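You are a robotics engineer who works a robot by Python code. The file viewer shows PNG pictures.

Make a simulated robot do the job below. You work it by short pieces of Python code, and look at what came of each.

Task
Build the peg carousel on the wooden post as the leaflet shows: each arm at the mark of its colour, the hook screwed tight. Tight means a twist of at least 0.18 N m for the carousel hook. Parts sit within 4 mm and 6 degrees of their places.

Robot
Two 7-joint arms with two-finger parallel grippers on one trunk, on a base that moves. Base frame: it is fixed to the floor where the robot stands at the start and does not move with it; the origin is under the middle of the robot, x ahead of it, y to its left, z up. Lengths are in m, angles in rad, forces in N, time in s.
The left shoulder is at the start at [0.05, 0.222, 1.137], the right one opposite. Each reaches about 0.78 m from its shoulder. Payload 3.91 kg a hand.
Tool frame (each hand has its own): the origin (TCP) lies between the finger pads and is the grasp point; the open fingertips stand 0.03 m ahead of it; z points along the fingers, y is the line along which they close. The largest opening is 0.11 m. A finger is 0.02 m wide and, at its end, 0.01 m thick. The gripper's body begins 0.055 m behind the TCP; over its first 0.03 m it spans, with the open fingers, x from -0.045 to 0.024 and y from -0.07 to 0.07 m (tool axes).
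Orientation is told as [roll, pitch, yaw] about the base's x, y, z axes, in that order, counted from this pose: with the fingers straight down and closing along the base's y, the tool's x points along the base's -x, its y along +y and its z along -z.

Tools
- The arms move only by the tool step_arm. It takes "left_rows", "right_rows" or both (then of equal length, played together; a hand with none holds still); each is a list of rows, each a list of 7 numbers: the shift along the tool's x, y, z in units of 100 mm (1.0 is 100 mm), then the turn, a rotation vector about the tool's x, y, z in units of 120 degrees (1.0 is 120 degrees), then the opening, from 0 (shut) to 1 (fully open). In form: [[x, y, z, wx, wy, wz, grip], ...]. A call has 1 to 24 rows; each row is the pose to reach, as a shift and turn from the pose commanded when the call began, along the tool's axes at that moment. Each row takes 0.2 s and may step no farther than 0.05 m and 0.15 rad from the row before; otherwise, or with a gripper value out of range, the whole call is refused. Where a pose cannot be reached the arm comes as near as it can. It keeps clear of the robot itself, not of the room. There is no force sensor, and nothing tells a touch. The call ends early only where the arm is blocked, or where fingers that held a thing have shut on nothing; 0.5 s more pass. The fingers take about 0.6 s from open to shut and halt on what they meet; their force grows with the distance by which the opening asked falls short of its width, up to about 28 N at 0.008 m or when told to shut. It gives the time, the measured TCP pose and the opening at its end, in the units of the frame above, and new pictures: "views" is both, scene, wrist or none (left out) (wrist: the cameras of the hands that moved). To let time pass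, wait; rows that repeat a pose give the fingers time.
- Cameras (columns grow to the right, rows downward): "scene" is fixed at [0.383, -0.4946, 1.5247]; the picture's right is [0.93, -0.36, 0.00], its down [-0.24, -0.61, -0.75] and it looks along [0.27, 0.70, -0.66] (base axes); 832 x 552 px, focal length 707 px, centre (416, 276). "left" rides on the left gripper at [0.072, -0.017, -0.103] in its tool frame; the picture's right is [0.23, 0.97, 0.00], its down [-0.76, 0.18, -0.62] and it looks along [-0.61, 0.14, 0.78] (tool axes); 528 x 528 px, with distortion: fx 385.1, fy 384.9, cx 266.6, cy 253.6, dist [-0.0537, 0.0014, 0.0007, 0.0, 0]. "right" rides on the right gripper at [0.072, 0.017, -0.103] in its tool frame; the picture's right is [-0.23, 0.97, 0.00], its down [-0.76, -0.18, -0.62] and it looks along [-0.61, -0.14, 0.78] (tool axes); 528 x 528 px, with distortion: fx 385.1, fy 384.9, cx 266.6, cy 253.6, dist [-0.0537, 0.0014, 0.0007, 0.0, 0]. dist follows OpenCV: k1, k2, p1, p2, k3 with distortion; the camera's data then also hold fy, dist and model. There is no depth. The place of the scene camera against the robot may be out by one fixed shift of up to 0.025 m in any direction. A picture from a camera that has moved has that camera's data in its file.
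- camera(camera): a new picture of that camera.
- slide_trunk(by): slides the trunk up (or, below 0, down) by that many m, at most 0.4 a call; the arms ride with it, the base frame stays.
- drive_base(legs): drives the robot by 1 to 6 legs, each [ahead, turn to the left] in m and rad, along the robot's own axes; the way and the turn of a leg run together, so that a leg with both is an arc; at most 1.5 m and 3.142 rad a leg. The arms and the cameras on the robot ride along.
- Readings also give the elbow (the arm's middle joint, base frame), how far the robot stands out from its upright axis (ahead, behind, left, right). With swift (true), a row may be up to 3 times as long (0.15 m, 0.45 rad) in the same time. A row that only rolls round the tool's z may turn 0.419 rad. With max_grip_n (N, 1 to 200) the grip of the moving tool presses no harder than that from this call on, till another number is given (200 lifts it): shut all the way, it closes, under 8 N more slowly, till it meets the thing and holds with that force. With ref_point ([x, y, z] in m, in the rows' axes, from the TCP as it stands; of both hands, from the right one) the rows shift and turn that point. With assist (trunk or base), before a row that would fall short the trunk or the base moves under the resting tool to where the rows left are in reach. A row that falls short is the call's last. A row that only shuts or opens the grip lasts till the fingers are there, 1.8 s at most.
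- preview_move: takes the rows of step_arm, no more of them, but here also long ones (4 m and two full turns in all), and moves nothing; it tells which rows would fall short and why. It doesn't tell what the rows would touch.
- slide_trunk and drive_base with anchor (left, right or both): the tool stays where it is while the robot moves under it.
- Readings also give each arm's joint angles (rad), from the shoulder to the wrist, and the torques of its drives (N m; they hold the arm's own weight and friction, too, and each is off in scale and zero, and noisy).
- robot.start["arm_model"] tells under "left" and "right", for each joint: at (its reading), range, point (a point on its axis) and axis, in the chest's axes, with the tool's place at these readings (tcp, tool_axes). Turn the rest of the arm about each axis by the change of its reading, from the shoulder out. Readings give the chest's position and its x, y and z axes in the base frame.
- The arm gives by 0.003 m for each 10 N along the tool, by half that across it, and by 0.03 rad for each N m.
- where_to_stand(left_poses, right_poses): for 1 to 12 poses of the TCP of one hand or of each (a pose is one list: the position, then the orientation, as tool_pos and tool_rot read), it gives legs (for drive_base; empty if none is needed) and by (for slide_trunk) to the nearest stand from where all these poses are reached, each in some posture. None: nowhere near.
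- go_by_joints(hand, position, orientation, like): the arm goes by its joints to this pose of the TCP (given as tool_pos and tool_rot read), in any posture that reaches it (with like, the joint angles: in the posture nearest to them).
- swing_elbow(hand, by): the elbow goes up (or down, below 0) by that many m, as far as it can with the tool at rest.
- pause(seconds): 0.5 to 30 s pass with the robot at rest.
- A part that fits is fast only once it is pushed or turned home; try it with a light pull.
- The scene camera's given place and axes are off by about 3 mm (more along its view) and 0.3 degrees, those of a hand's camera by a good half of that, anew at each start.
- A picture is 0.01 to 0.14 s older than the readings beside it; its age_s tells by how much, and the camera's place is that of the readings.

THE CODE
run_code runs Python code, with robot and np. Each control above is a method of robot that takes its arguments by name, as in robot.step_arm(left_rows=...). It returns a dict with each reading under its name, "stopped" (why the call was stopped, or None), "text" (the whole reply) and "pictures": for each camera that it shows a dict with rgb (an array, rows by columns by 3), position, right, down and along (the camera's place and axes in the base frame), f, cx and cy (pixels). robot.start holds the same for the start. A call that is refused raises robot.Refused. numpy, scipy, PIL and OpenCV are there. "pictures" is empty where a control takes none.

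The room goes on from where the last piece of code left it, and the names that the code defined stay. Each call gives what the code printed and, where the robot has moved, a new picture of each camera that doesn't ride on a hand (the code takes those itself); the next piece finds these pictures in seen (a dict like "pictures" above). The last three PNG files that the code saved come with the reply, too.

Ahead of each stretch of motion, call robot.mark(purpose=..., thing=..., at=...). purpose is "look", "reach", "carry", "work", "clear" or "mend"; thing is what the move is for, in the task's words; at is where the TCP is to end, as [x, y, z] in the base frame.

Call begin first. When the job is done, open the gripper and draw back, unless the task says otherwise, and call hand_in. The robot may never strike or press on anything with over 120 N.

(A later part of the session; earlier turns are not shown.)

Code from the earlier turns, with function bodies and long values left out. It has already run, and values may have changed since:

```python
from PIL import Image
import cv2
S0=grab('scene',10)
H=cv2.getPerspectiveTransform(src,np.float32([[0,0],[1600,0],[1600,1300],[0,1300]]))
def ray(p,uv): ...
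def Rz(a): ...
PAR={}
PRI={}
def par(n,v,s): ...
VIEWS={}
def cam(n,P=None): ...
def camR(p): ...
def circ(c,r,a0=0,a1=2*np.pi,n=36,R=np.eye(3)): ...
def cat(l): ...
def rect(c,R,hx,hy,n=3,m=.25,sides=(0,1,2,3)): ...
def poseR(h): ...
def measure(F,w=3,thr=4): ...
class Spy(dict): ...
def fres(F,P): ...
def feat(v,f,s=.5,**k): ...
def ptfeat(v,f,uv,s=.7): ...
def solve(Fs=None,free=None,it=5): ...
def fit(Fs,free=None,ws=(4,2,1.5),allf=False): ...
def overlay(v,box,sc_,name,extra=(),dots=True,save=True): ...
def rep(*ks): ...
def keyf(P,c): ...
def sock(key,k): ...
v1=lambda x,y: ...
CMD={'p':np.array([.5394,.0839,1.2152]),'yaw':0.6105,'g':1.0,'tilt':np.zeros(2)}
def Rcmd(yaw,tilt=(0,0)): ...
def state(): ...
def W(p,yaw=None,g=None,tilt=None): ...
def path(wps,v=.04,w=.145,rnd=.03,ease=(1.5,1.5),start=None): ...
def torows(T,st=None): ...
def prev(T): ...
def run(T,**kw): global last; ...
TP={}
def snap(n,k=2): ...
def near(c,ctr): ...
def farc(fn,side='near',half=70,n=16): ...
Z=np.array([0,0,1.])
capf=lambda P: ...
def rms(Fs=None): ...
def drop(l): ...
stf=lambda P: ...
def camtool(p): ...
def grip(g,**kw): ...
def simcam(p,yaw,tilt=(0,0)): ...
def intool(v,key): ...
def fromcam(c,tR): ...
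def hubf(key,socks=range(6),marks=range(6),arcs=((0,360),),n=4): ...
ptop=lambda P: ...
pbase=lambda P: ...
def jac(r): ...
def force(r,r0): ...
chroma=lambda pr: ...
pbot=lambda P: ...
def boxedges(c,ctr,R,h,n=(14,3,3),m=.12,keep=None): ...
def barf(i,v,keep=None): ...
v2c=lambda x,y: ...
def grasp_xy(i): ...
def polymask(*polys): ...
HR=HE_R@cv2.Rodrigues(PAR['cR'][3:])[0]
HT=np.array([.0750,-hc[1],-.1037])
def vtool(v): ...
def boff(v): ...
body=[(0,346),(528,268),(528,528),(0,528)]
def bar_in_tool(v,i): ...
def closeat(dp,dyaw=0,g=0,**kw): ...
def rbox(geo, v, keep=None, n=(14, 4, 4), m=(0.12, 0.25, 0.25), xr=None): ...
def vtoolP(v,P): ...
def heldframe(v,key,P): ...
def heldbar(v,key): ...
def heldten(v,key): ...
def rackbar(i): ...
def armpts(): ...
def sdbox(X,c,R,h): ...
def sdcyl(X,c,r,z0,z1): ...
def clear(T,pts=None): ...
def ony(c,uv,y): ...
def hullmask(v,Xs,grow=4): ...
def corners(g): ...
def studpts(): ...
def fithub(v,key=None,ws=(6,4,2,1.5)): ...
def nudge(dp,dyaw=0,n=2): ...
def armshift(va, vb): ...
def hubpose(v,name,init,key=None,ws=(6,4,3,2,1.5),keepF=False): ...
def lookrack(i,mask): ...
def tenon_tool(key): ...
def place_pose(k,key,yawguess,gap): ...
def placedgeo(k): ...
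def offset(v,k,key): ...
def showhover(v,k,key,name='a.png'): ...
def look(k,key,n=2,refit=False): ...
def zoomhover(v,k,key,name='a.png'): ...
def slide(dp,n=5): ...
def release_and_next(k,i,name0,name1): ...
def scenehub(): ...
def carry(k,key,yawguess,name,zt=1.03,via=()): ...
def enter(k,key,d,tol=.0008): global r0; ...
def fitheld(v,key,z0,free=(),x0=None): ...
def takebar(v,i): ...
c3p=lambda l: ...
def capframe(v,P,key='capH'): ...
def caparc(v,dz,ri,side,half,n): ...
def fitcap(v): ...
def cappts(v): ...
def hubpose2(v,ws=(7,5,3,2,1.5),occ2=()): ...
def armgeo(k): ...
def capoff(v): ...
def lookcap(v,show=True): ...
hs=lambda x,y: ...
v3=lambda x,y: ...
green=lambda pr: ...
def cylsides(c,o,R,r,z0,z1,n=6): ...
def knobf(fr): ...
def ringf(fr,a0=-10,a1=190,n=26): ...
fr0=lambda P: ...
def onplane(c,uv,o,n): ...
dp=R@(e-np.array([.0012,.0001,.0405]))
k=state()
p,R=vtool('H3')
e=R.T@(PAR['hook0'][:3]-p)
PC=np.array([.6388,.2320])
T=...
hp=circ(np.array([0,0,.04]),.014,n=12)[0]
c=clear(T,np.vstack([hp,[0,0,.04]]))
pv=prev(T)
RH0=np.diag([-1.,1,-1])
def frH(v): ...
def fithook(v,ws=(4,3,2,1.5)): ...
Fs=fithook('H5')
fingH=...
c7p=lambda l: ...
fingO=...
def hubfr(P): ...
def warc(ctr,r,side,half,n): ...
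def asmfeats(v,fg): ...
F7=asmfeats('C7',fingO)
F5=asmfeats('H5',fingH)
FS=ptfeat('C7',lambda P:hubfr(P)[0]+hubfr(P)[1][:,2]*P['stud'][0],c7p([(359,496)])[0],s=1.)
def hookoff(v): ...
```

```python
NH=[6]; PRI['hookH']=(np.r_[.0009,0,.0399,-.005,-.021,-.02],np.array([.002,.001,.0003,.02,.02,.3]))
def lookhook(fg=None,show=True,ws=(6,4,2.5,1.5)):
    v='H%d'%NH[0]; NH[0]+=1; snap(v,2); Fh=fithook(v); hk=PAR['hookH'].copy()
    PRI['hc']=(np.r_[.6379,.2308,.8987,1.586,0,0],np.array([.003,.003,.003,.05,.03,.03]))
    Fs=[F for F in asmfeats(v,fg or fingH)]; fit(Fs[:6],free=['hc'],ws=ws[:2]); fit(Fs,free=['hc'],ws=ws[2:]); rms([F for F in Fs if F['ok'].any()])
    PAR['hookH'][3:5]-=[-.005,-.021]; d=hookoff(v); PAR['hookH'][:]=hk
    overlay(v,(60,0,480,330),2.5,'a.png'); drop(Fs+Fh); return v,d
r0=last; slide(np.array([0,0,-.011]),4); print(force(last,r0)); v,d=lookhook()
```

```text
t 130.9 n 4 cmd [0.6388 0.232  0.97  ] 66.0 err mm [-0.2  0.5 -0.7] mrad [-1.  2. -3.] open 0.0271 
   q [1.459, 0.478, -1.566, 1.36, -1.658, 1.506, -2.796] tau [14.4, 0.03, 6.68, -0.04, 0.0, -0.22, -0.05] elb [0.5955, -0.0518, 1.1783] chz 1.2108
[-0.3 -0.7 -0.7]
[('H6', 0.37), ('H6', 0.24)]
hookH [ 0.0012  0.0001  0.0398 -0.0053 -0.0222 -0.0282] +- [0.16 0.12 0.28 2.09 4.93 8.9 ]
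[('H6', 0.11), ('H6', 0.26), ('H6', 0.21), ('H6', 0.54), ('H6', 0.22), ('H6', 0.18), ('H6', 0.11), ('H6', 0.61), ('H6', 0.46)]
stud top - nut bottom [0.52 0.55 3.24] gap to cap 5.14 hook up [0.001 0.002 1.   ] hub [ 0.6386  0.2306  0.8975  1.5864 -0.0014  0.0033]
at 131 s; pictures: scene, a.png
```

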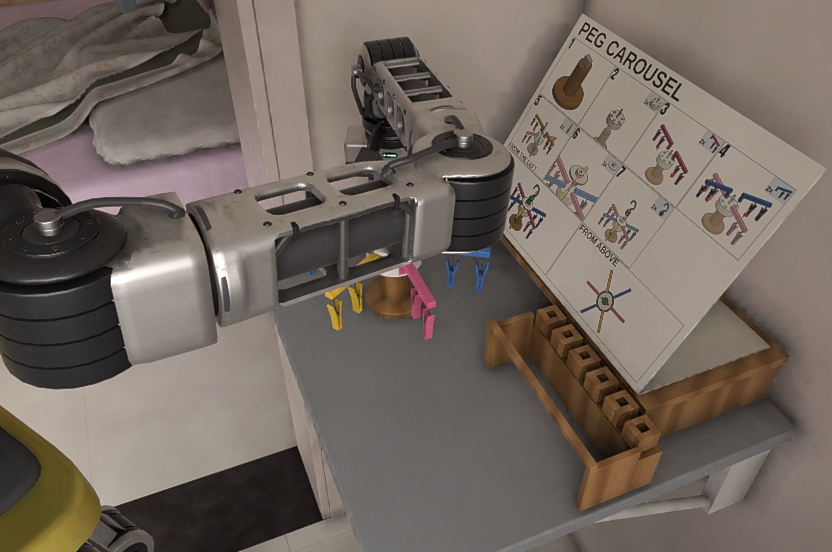

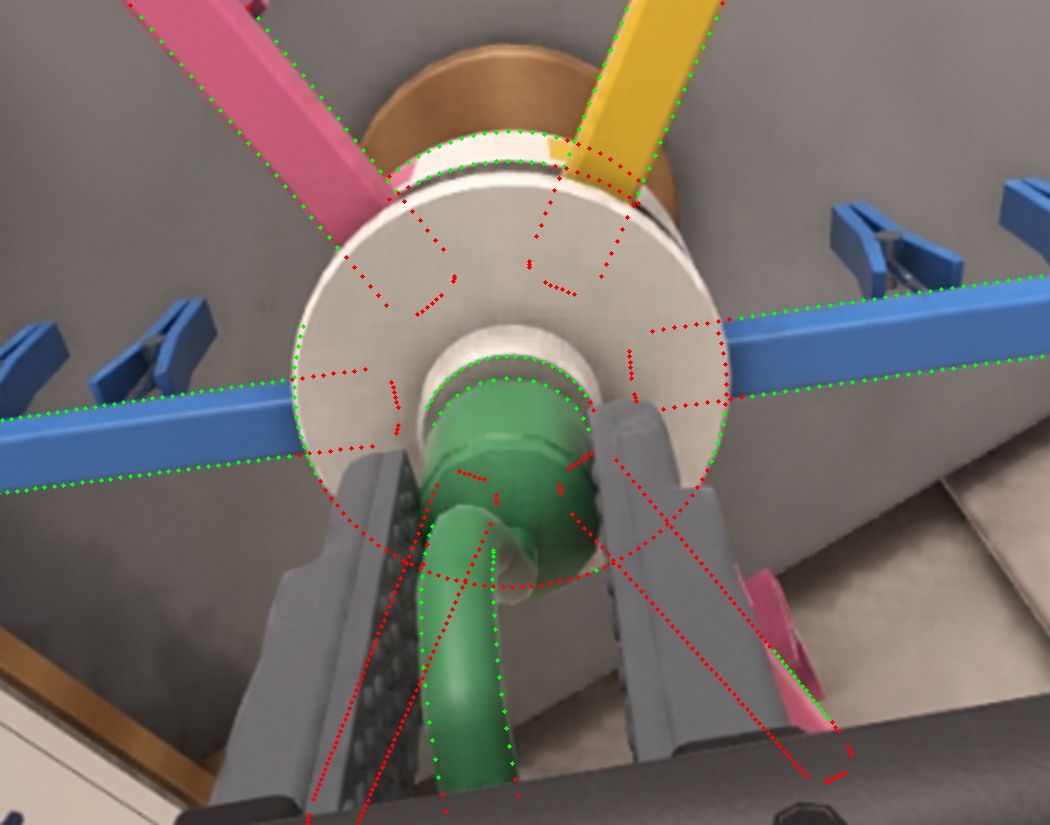

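```python
r0=last; slide(np.array([.0002,.0002,-.0035]),2); print(force(last,r0)); v,d=lookhook()
```

```text
t 131.5 n 2 cmd [0.639  0.2322 0.9665] 66.0 err mm [-0.7  0.1  2.7] mrad [ 2. -1. -3.] open 0.0271 
   q [1.457, 0.48, -1.566, 1.365, -1.662, 1.503, -2.794] tau [11.3, -0.18, 5.34, -0.15, -0.14, -0.46, 0.08] elb [0.5981, -0.0518, 1.1806] chz 1.2109
[-0.7 -1.3  6.1]
[('H7', 0.31), ('H7', 0.21)]
hookH [ 0.0012  0.0001  0.0398 -0.0045 -0.0201 -0.0236] +- [0.15 0.11 0.28 2.12 4.94 9.39]
[('H7', 0.14), ('H7', 0.25), ('H7', 0.37), ('H7', 0.53), ('H7', 0.16), ('H7', 0.13), ('H7', 0.15), ('H7', 0.57), ('H7', 0.54)]
stud top - nut bottom [0.56 0.6  3.17] gap to cap 5.21 hook up [-0.002 -0.001  1.   ] hub [ 0.6387  0.2321  0.8972  1.5875  0.0027 -0.0003]
at 132 s; pictures: scene, a.png
```

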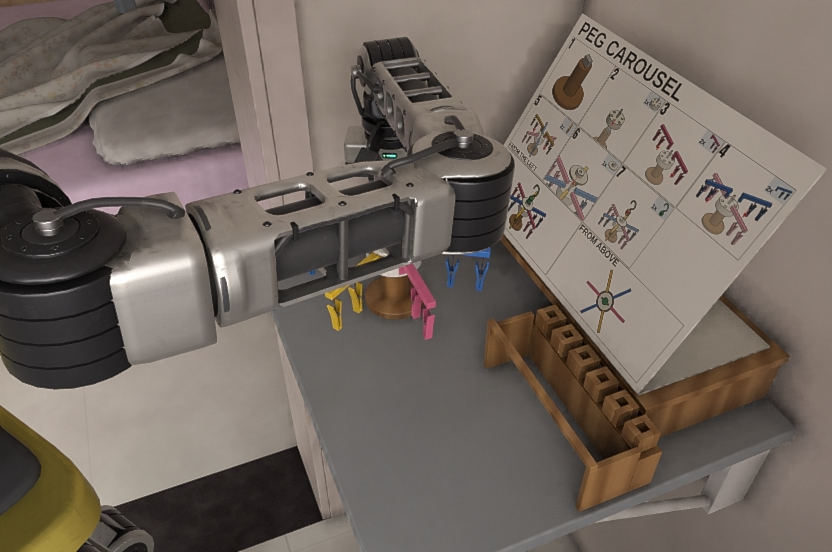

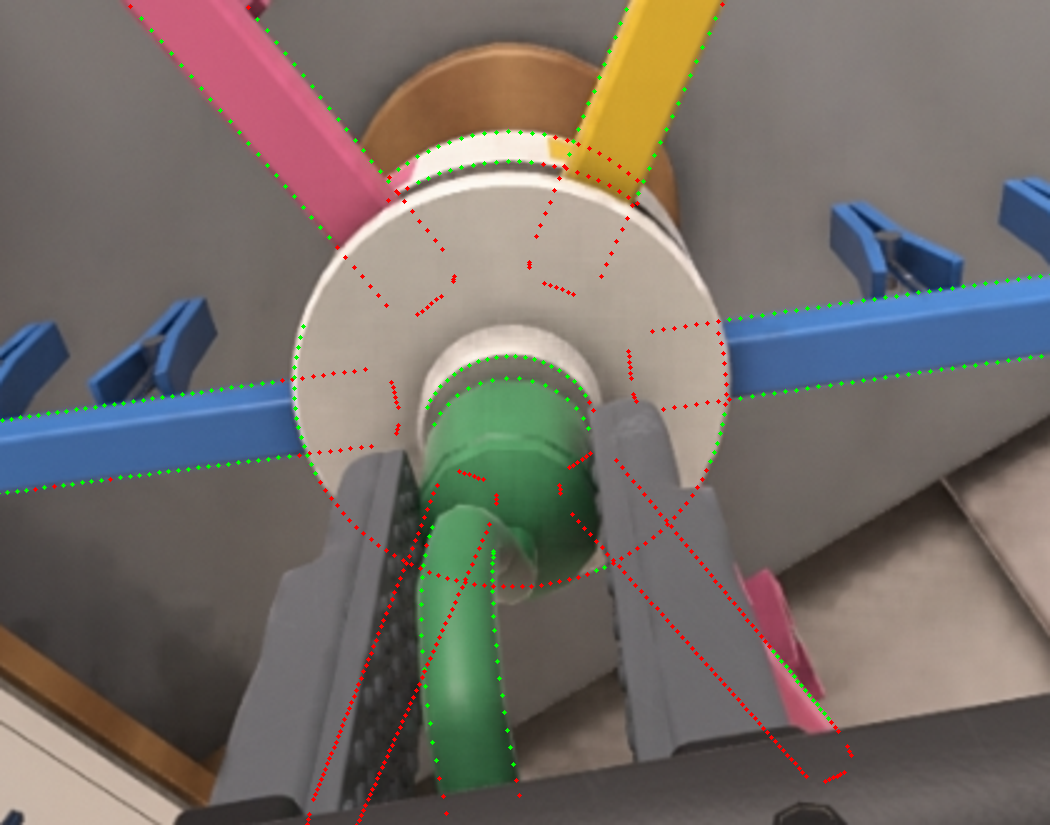

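```python
def roll(deg,dz=0,w=.28,g=None,**kw):
    T=path([W(None,CMD['yaw']+np.radians(deg),g)],w=w,ease=(1.2,1.2))
    if dz: T[:,2]+=dz; T[0,3]=CMD['yaw']+np.clip(T[0,3]-CMD['yaw'],-.14,.14)
    pv=prev(T)
    assert 'every' in pv,pv
    return run(T,**kw)
robot.mark(purpose='work',thing='hook',at=[.639,.2322,.964])
roll(-160); v,d=lookhook()
```

```text
t 134.3 n 12 cmd [0.639  0.2322 0.9665] -94.0 err mm [ 1.1 -0.2  2.3] mrad [6. 1. 4.] open 0.0271 
   q [1.395, 0.48, -1.466, 1.365, -1.728, 1.557, -0.014] tau [12.25, 1.18, 5.21, 0.02, -0.24, 0.27, 0.06] elb [0.5968, -0.0539, 1.1648] chz 1.2107
[('H8', 0.31), ('H8', 0.26)]
hookH [ 0.0008  0.0001  0.04   -0.0019 -0.029  -0.0246] +- [0.15 0.13 0.28 2.03 4.74 8.6 ]
[('H8', 0.52), ('H8', 0.69), ('H8', 0.26), ('H8', 0.33), ('H8', 0.2), ('H8', 0.41), ('H8', 0.07), ('H8', 0.17), ('H8', 1.32), ('H8', 0.78)]
stud top - nut bottom [-0.7  -0.49  2.96] gap to cap 5.42 hook up [0.004 0.005 1.   ] hub [ 0.6386  0.2303  0.8982  1.5729 -0.0038 -0.0079]
at 134 s; pictures: scene, a.png
```

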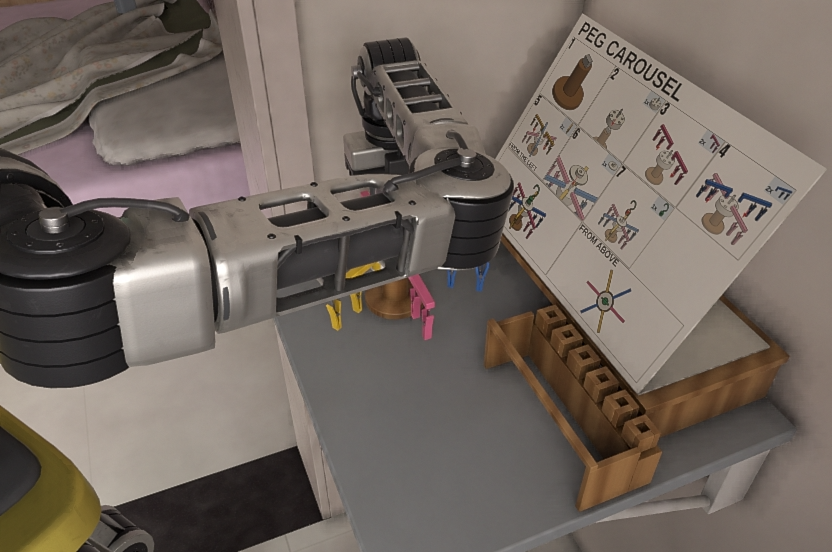

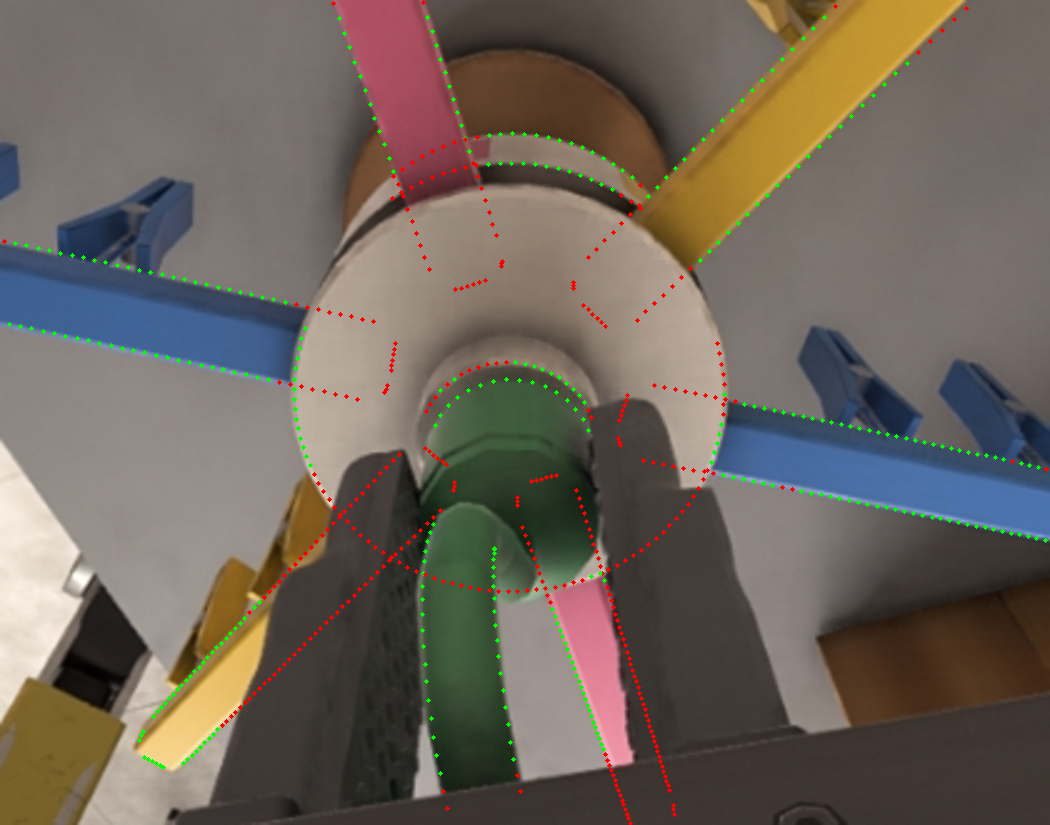

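```python
Image.fromarray(np.hstack([overlay(v,(245,235,285,300),12,'',save=False,dots=False) for v in('V4','V6','V8')])).save('a.png')
w=cv2.warpPerspective(S0['rgb'],np.diag([2.5,2.5,1])@np.array([[1,0,-800],[0,1,-510],[0,0,1.]])@H,(950,950),flags=cv2.INTER_CUBIC); Image.fromarray(np.clip(w*1.4,0,255).astype(np.uint8)).save('b.png')
def camz(v):
    par('tmp',[0,0,.011],.01); c=cam(v); ar=[corners(armgeo(k)(PAR)) for k in range(6)]
    F=feat(v,farc(lambda P:(pbot(P)[0]+P['tmp'],P['pb'][0]),half=70,n=120),ch=chroma,mask=polymask(*hullmask(v,ar,8))); fit([F],free=['tmp'],ws=(3,2)); drop([F]); return (pbot(PAR)[0]+PAR['tmp']-c['position'])*1e3
for v in('H6','H7','H8'): print(v,VIEWS[v][0]['position'][2],TP[v][1]['right_tool_pos'])
```

```text
H6 1.0731 [0.6386, 0.2325, 0.9693]
H7 1.0724 [0.6383, 0.2323, 0.9692]
H8 1.0742 [0.6401, 0.232, 0.9688]
at 134 s; pictures: a.png, b.png
```

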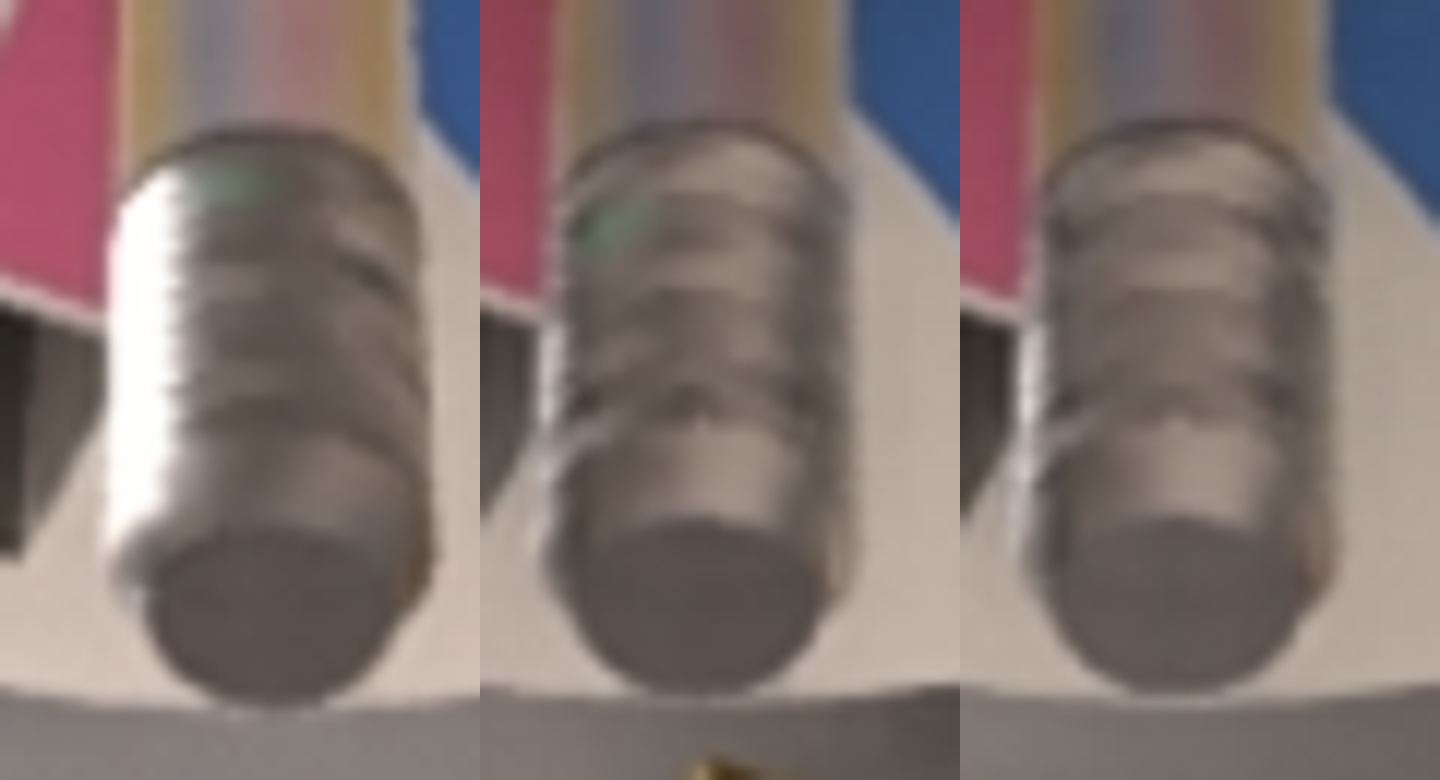

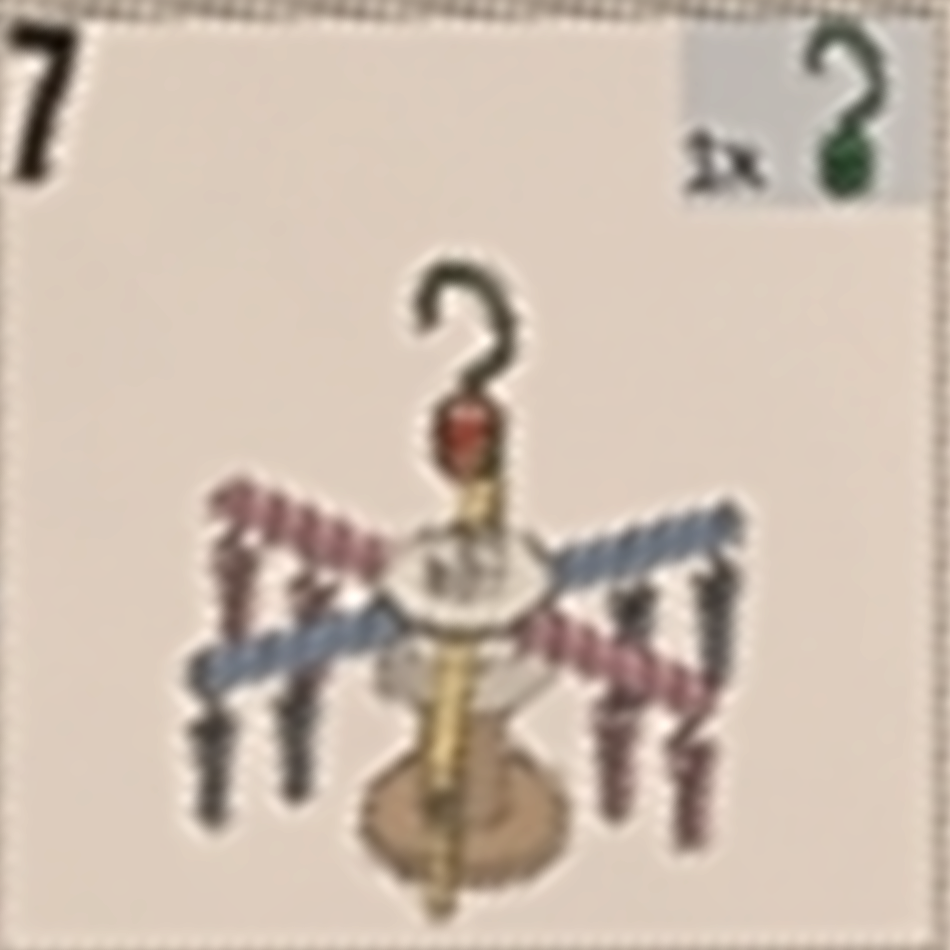

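```python
roll(-166); v,d=lookhook(); print(VIEWS[v][0]['position'][2])
Image.fromarray(np.hstack([overlay(x,(200,120,330,260),5,'',save=False,dots=False) for x in('H7','H8',v)])).save('b.png')
```

```text
t 137.1 n 12 cmd [0.639  0.2322 0.9665] -260.0 err mm [ 0.  -0.2  1.8] mrad [ 0. -1. -2.] open 0.0271 
   q [1.306, 0.464, -1.326, 1.365, -1.829, 1.639, 2.869] tau [11.92, 0.52, 5.72, 1.28, -0.14, -0.09, 0.11] elb [0.5905, -0.0519, 1.145] chz 1.211
[('H9', 0.36), ('H9', 0.29)]
hookH [ 0.001   0.0004  0.0397 -0.0055 -0.0296 -0.0318] +- [0.16 0.12 0.28 2.09 4.94 9.14]
[('H9', 0.41), ('H9', 0.13), ('H9', 0.26), ('H9', 0.37), ('H9', 0.19), ('H9', 0.27), ('H9', 0.09), ('H9', 0.46), ('H9', 0.79), ('H9', 0.07)]
stud top - nut bottom [0.   0.52 4.28] gap to cap 4.11 hook up [-0.    -0.007  1.   ] hub [ 0.6389  0.2312  0.8969  1.5524  0.0048 -0.0118]
1.0712
at 137 s; pictures: scene, a.png, b.png
```

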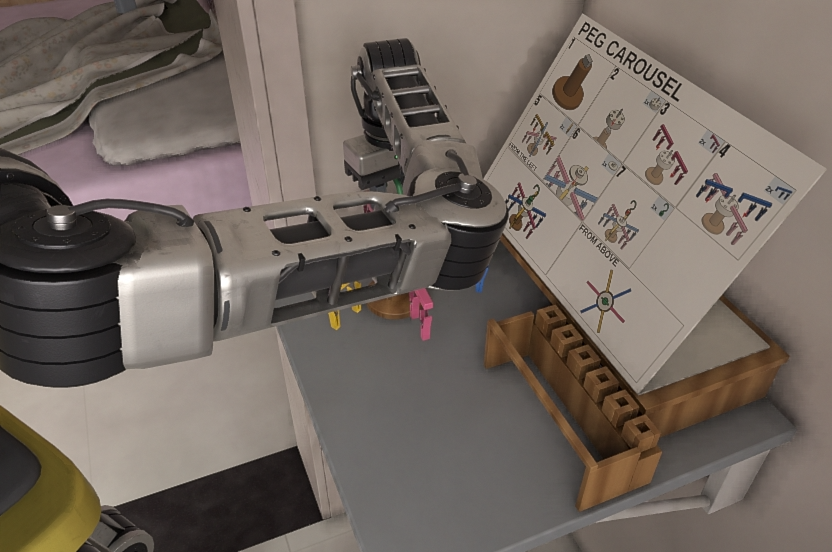

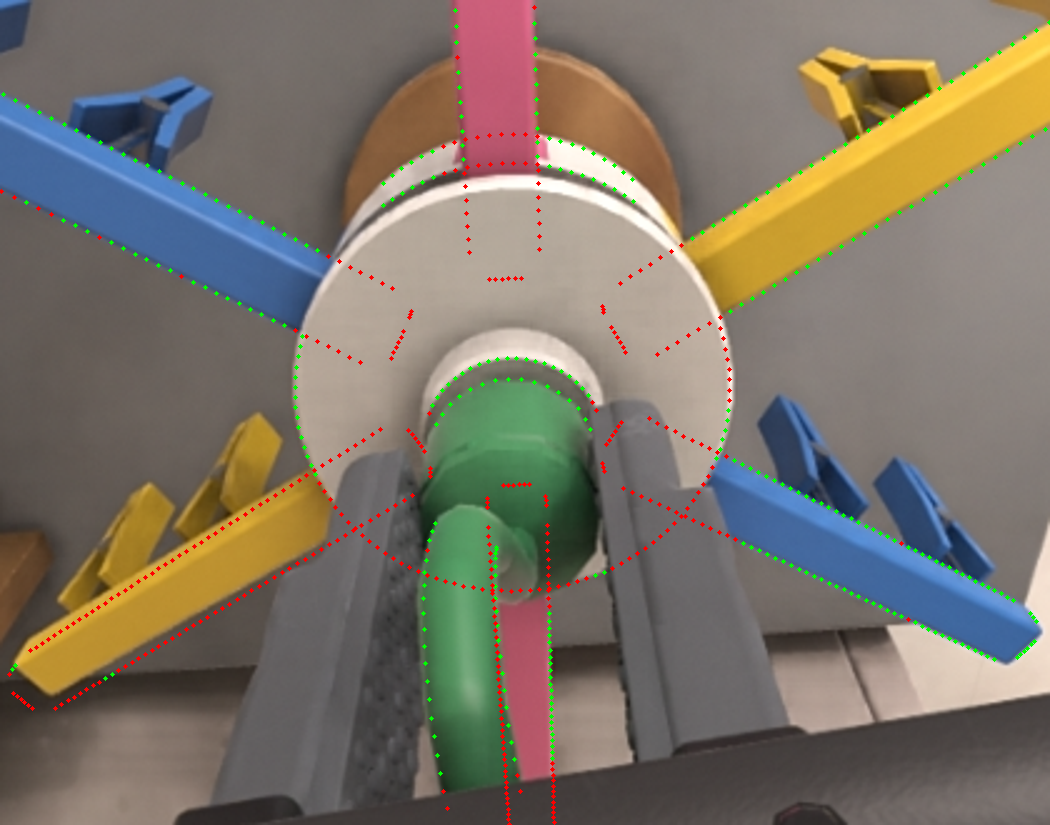

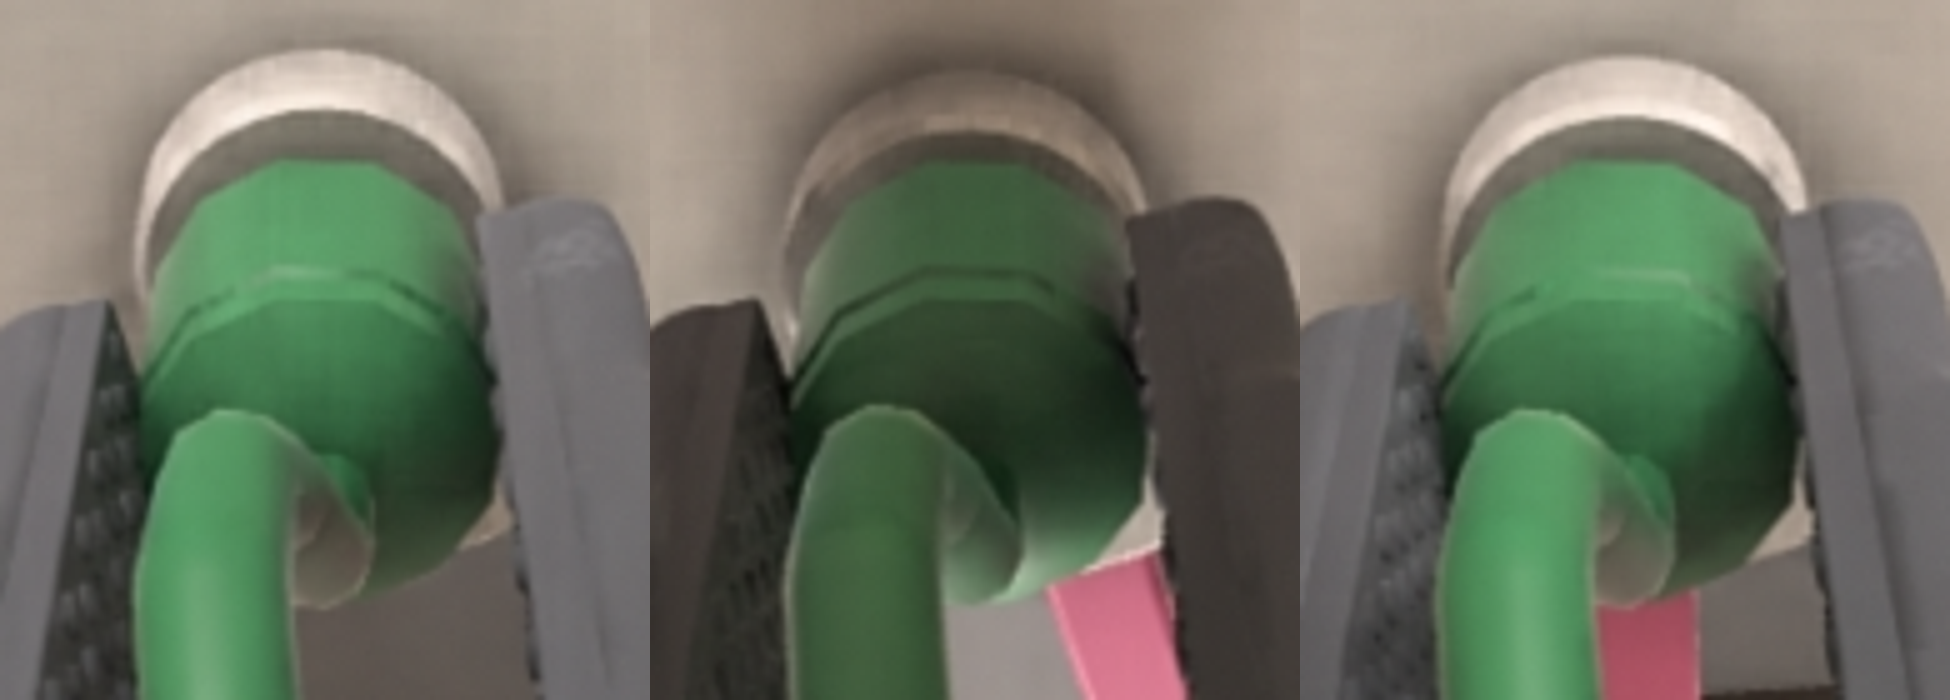

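```python
c13=cam('V13')
for uv in[(612,507),(570,700),(530,905),(650,610),(615,895)]:
    dd=HR@camR(c13).T@ray(c13,np.array(uv)/2.8); print('finger edge',((HT+dd*(-.0162-HT[1])/dd[1])*1e3).round(1))
def backturn(deg,dz):
    k=state(); k[2]+=dz; k2=k.copy(); k2[4]=.58
    T=np.vstack(([k] if dz else [])+[k2,path([W(None,k[3]+np.radians(deg))],w=.4,ease=(1,1.2),start=k2)]); return run(T)
backturn(180,.0017)
fingW=[np.array([(150,185),(190,180),(205,225),(190,340),(80,345)],float),np.array([(335,145),(372,140),(400,180),(470,290),(385,305)],float),fingH[2],body]
v,d=lookhook(fingW)
```

```text
finger edge [  9.6 -16.2  31.6]
finger edge [ 10.2 -16.2 -13. ]
finger edge [  9.9 -16.2 -41.4]
finger edge [ -8.9 -16.2  32.9]
finger edge [ -9.  -16.2 -23.9]
t 139.8 n 11 cmd [0.639  0.2322 0.9682] -80.0 err mm [-0.2 -0.2 -0.4] mrad [-4. -2.  4.] open 0.0642 
   q [1.401, 0.476, -1.482, 1.365, -1.723, 1.553, -0.258] tau [14.25, 0.62, 6.46, 0.35, 0.13, -0.11, 0.04] elb [0.5945, -0.0528, 1.1667] chz 1.211
[('H10', 0.37), ('H10', 0.24)]
hookH [ 0.0015  0.0006  0.0399 -0.0045 -0.0256 -0.023 ] +- [0.16 0.13 0.28 2.07 4.99 8.82]
[('H10', 0.38), ('H10', 0.57), ('H10', 0.35), ('H10', 0.5), ('H10', 0.19), ('H10', 0.53), ('H10', 0.61), ('H10', 0.12), ('H10', 1.27), ('H10', 0.98)]
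stud top - nut bottom [-0.91 -0.28  3.85] gap to cap 4.53 hook up [-0.004  0.008  1.   ] hub [ 0.6375  0.231   0.8962  1.5595 -0.0077 -0.0073]
at 140 s; pictures: scene, a.png
```

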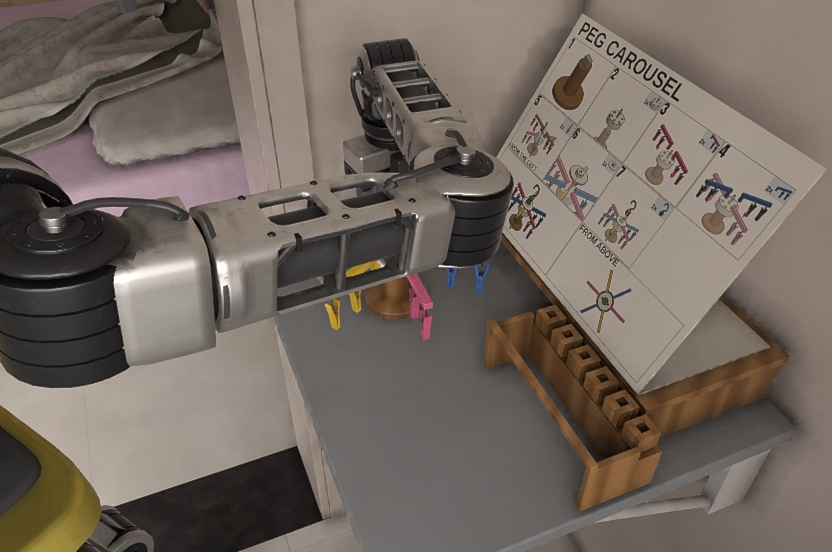

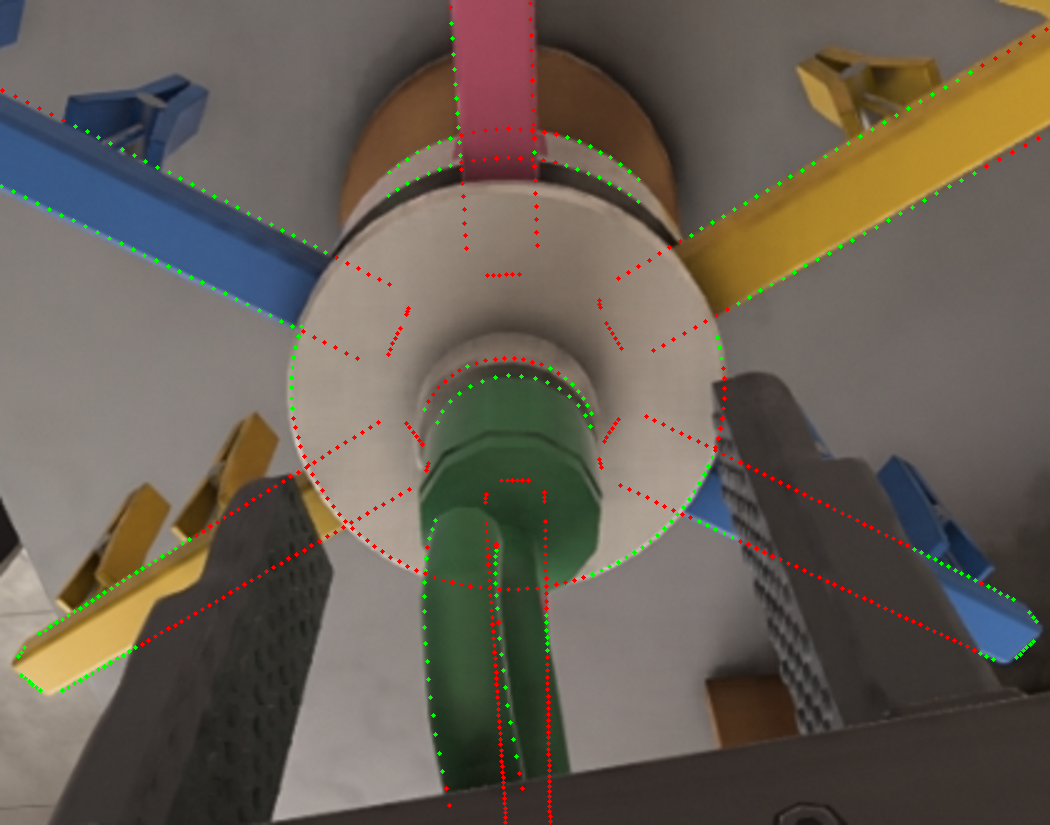

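```python
def lookhook(fg=None,ang=0,ws=(6,4,2.5,1.5)):
    v='H%d'%NH[0]; NH[0]+=1; snap(v,2); PAR['hookH'][5]=np.radians(ang)-.02; PRI['hookH'][0][5]=np.radians(ang); Fh=fithook(v); hk=PAR['hookH'].copy()
    PRI['hc']=(np.r_[.6379,.2308,.8987,1.56,0,0],np.array([.003,.003,.003,.05,.01,.01])); PRI['capW']=(np.array([0,0,.0163]),np.array([.001,.001,.00001]))
    ring=ringf(frH(v),-30,230,30)(PAR,cam(v))[0]
    Fs=asmfeats(v,list(fg or fingH)+hullmask(v,[ring],8)); fit(Fs[:6],free=['hc'],ws=ws[:2]); fit(Fs,free=['hc','capW'],ws=(4,2.5,1.5,1.5)); rms([F for F in Fs if F['ok'].any()])
    PAR['hookH'][3:5]-=[-.005,-.021]; d=hookoff(v); PAR['hookH'][:]=hk; print('ring deg',round(np.degrees(hk[5]),1),'capW',PAR['capW'],'camz',VIEWS[v][0]['position'][2])
    overlay(v,(60,0,480,330),2,'a.png'); drop(Fs+Fh); return v,d
T=path([W(None,np.radians(70))],w=.4,ease=(1,1.2)); print(prev(T)); run(T)
v,d=lookhook(fingW,30)
```

```text
every row is in reach
t 141.7 n 8 cmd [0.639  0.2322 0.9682] 70.0 err mm [-0.2 -1.1 -0.7] mrad [ 2. -3.  1.] open 0.0642 
   q [1.449, 0.482, -1.559, 1.365, -1.672, 1.503, -2.869] tau [13.22, 0.46, 6.11, 0.37, 0.02, -0.02, 0.07] elb [0.6008, -0.055, 1.1805] chz 1.211
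[('H11', 0.28), ('H11', 0.78)]
hookH [0.0012 0.0003 0.0398 0.0049 0.0013 0.5611] +- [ 0.15  0.13  0.29  4.71  2.8  20.8 ]
[('H11', 0.12), ('H11', 0.26), ('H11', 0.23), ('H11', 0.27), ('H11', 0.25), ('H11', 0.11), ('H11', 0.12), ('H11', 0.32), ('H11', 0.25)]
stud top - nut bottom [0.03 0.27 5.69] gap to cap 2.64 hook up [-0.005  0.023  1.   ] hub [ 0.6391  0.2302  0.8974  1.5557 -0.0013 -0.0032]
ring deg 32.2 capW [-0.0007  0.0005  0.0163] camz 1.07
at 142 s; pictures: scene, a.png
```

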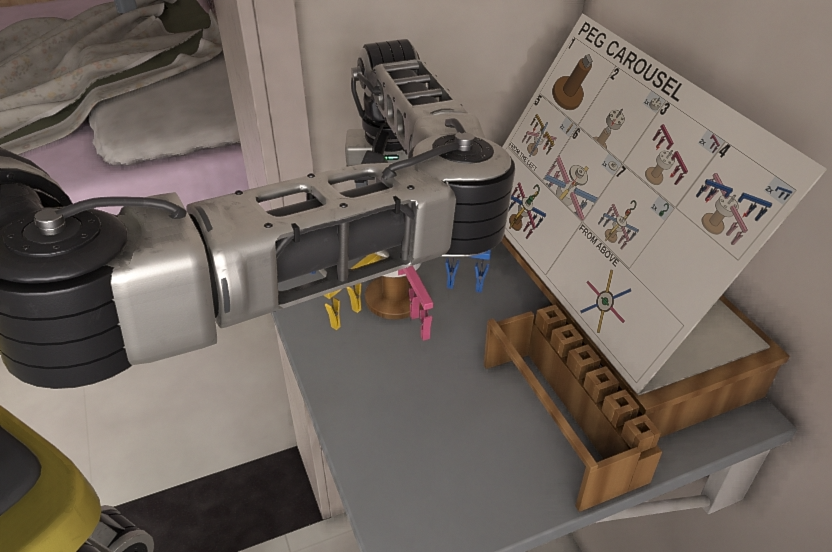

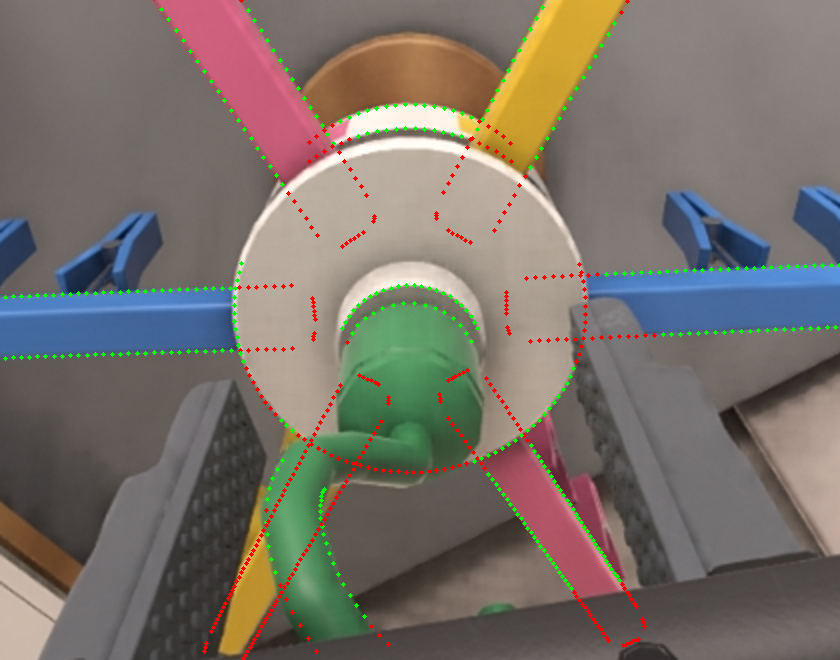

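```python
def roll(deg,dz=0,w=.28,**kw):
    k=state(); T=[]
    if dz: k[2]+=dz; k[3]+=np.sign(deg)*.12; T=[k]
    T=np.vstack(T+[path([W(None,CMD['yaw']+np.radians(deg))],w=w,ease=(.3 if dz else 1.2,1.2),start=k)]); pv=prev(T); assert 'every' in pv,pv
    return run(T,**kw)
def band(v):
    g=VIEWS[v][0]['rgb'][130:160,261:268].astype(float).mean(1); print(v,'profile',g.sum(1).round().astype(int)[6:26])
grip(0,max_grip_n=10); v,d=lookhook(None,30); va=v
roll(-165,-.0015); v,d=lookhook(None,30)
Image.fromarray(np.hstack([overlay(x,(190,120,330,260),5,'',save=False,dots=False) for x in(va,'H10',v)])).save('b.png')
```

```text
t 144.9 n 1 cmd [0.639  0.2322 0.9682] 70.0 err mm [-0.5 -1.1 -0.8] mrad [ 2. -3.  1.] open 0.0275 
   q [1.447, 0.482, -1.557, 1.367, -1.672, 1.503, -2.868] tau [14.14, 0.44, 6.5, 0.4, 0.02, -0.08, 0.09] elb [0.5968, -0.0508, 1.1812] chz 1.211
[('H12', 0.3), ('H12', 0.42)]
hookH [ 0.0009 -0.      0.04    0.0095 -0.0323  0.4792] +- [ 0.15  0.13  0.29  4.68  2.78 20.94]
[('H12', 0.25), ('H12', 0.37), ('H12', 0.44), ('H12', 0.25), ('H12', 0.13), ('H12', 0.26), ('H12', 0.37), ('H12', 0.16)]
stud top - nut bottom [ 0.02 -0.1   6.03] gap to cap 2.31 hook up [-0.021 -0.007  1.   ] hub [ 0.6392  0.2302  0.8974  1.5562 -0.0007 -0.0046]
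ring deg 27.5 capW [-0.0006  0.0005  0.0163] camz 1.0699
t 147.7 n 12 cmd [0.639  0.2322 0.9667] -95.0 err mm [ 0.7  1.1 -0.5] mrad [-6.  5. -4.] open 0.0275 
   q [1.405, 0.473, -1.489, 1.351, -1.709, 1.552, 0.002] tau [14.31, -0.35, 6.63, 0.18, -0.1, -0.35, 0.11] elb [0.5946, -0.0561, 1.1645] chz 1.209
[('H13', 0.35), ('H13', 0.35)]
hookH [ 0.001   0.      0.0399  0.0052 -0.0161  0.518 ] +- [ 0.15  0.14  0.29  6.38  3.66 28.65]
[('H13', 0.51), ('H13', 0.61), ('H13', 0.19), ('H13', 0.27), ('H13', 0.22), ('H13', 0.48), ('H13', 0.08), ('H13', 0.19), ('H13', 0.3), ('H13', 0.34)]
stud top - nut bottom [-0.54 -0.08  5.5 ] gap to cap 2.83 hook up [ 0.016 -0.001  1.   ] hub [ 0.6382  0.2309  0.8962  1.5534 -0.0084 -0.0041]
ring deg 29.7 capW [-0.001  -0.0002  0.0163] camz 1.0689
at 148 s; pictures: scene, a.png
```

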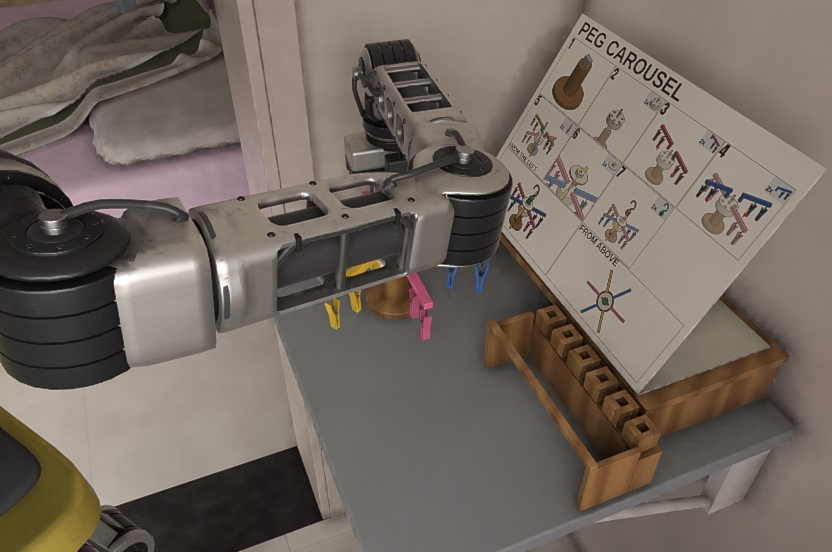

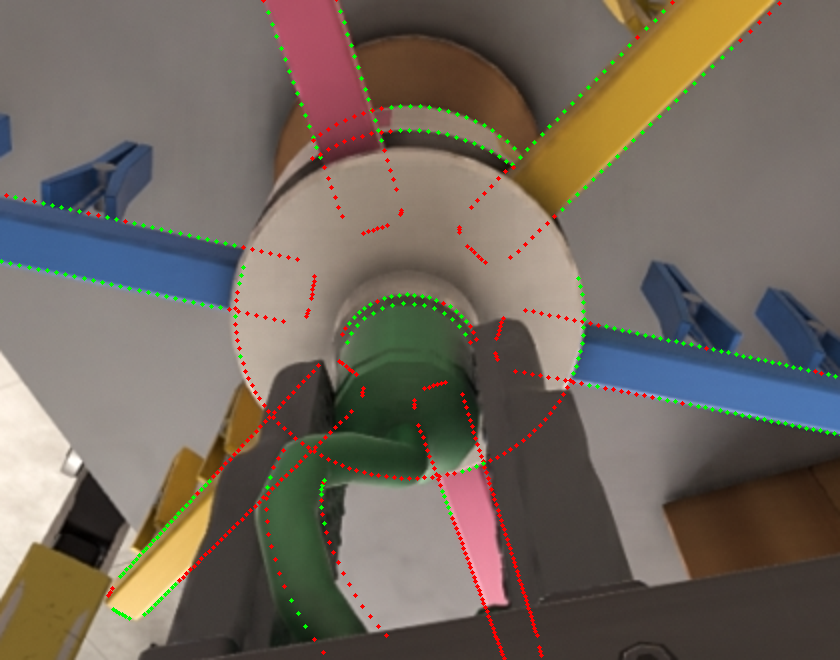

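```python
roll(-165,-.0012); v,d=lookhook(None,30)
Image.fromarray(np.vstack([np.hstack([overlay(x,(215,120,315,200),6,'',save=False,dots=False) for x in l]) for l in[('H7','H8','H9'),('H12','H13',v)]])).save('cmp.png')
```

```text
t 150.4 n 12 cmd [0.639  0.2322 0.9655] -260.0 err mm [-0.4 -0.2  1.6] mrad [-0. -3. -1.] open 0.0272 
   q [1.306, 0.463, -1.332, 1.363, -1.829, 1.635, 2.871] tau [11.75, 1.89, 5.4, 0.7, -0.01, 0.31, 0.12] elb [0.5925, -0.054, 1.1437] chz 1.209
[('H14', 0.14), ('H14', 0.53)]
hookH [ 0.0009  0.0003  0.0397 -0.0098 -0.0038  0.5169] +- [ 0.15  0.12  0.29  4.41  2.62 19.68]
[('H14', 0.12), ('H14', 0.37), ('H14', 0.87), ('H14', 0.13), ('H14', 0.26), ('H14', 0.26), ('H14', 0.51), ('H14', 0.1), ('H14', 0.72)]
stud top - nut bottom [1.67 1.91 3.62] gap to cap 4.66 hook up [-0.001  0.02   1.   ] hub [ 0.6386  0.2326  0.8955  1.5525 -0.0183  0.0111]
ring deg 29.6 capW [-0.0008  0.0002  0.0163] camz 1.0705
at 150 s; pictures: scene, a.png, cmp.png
```

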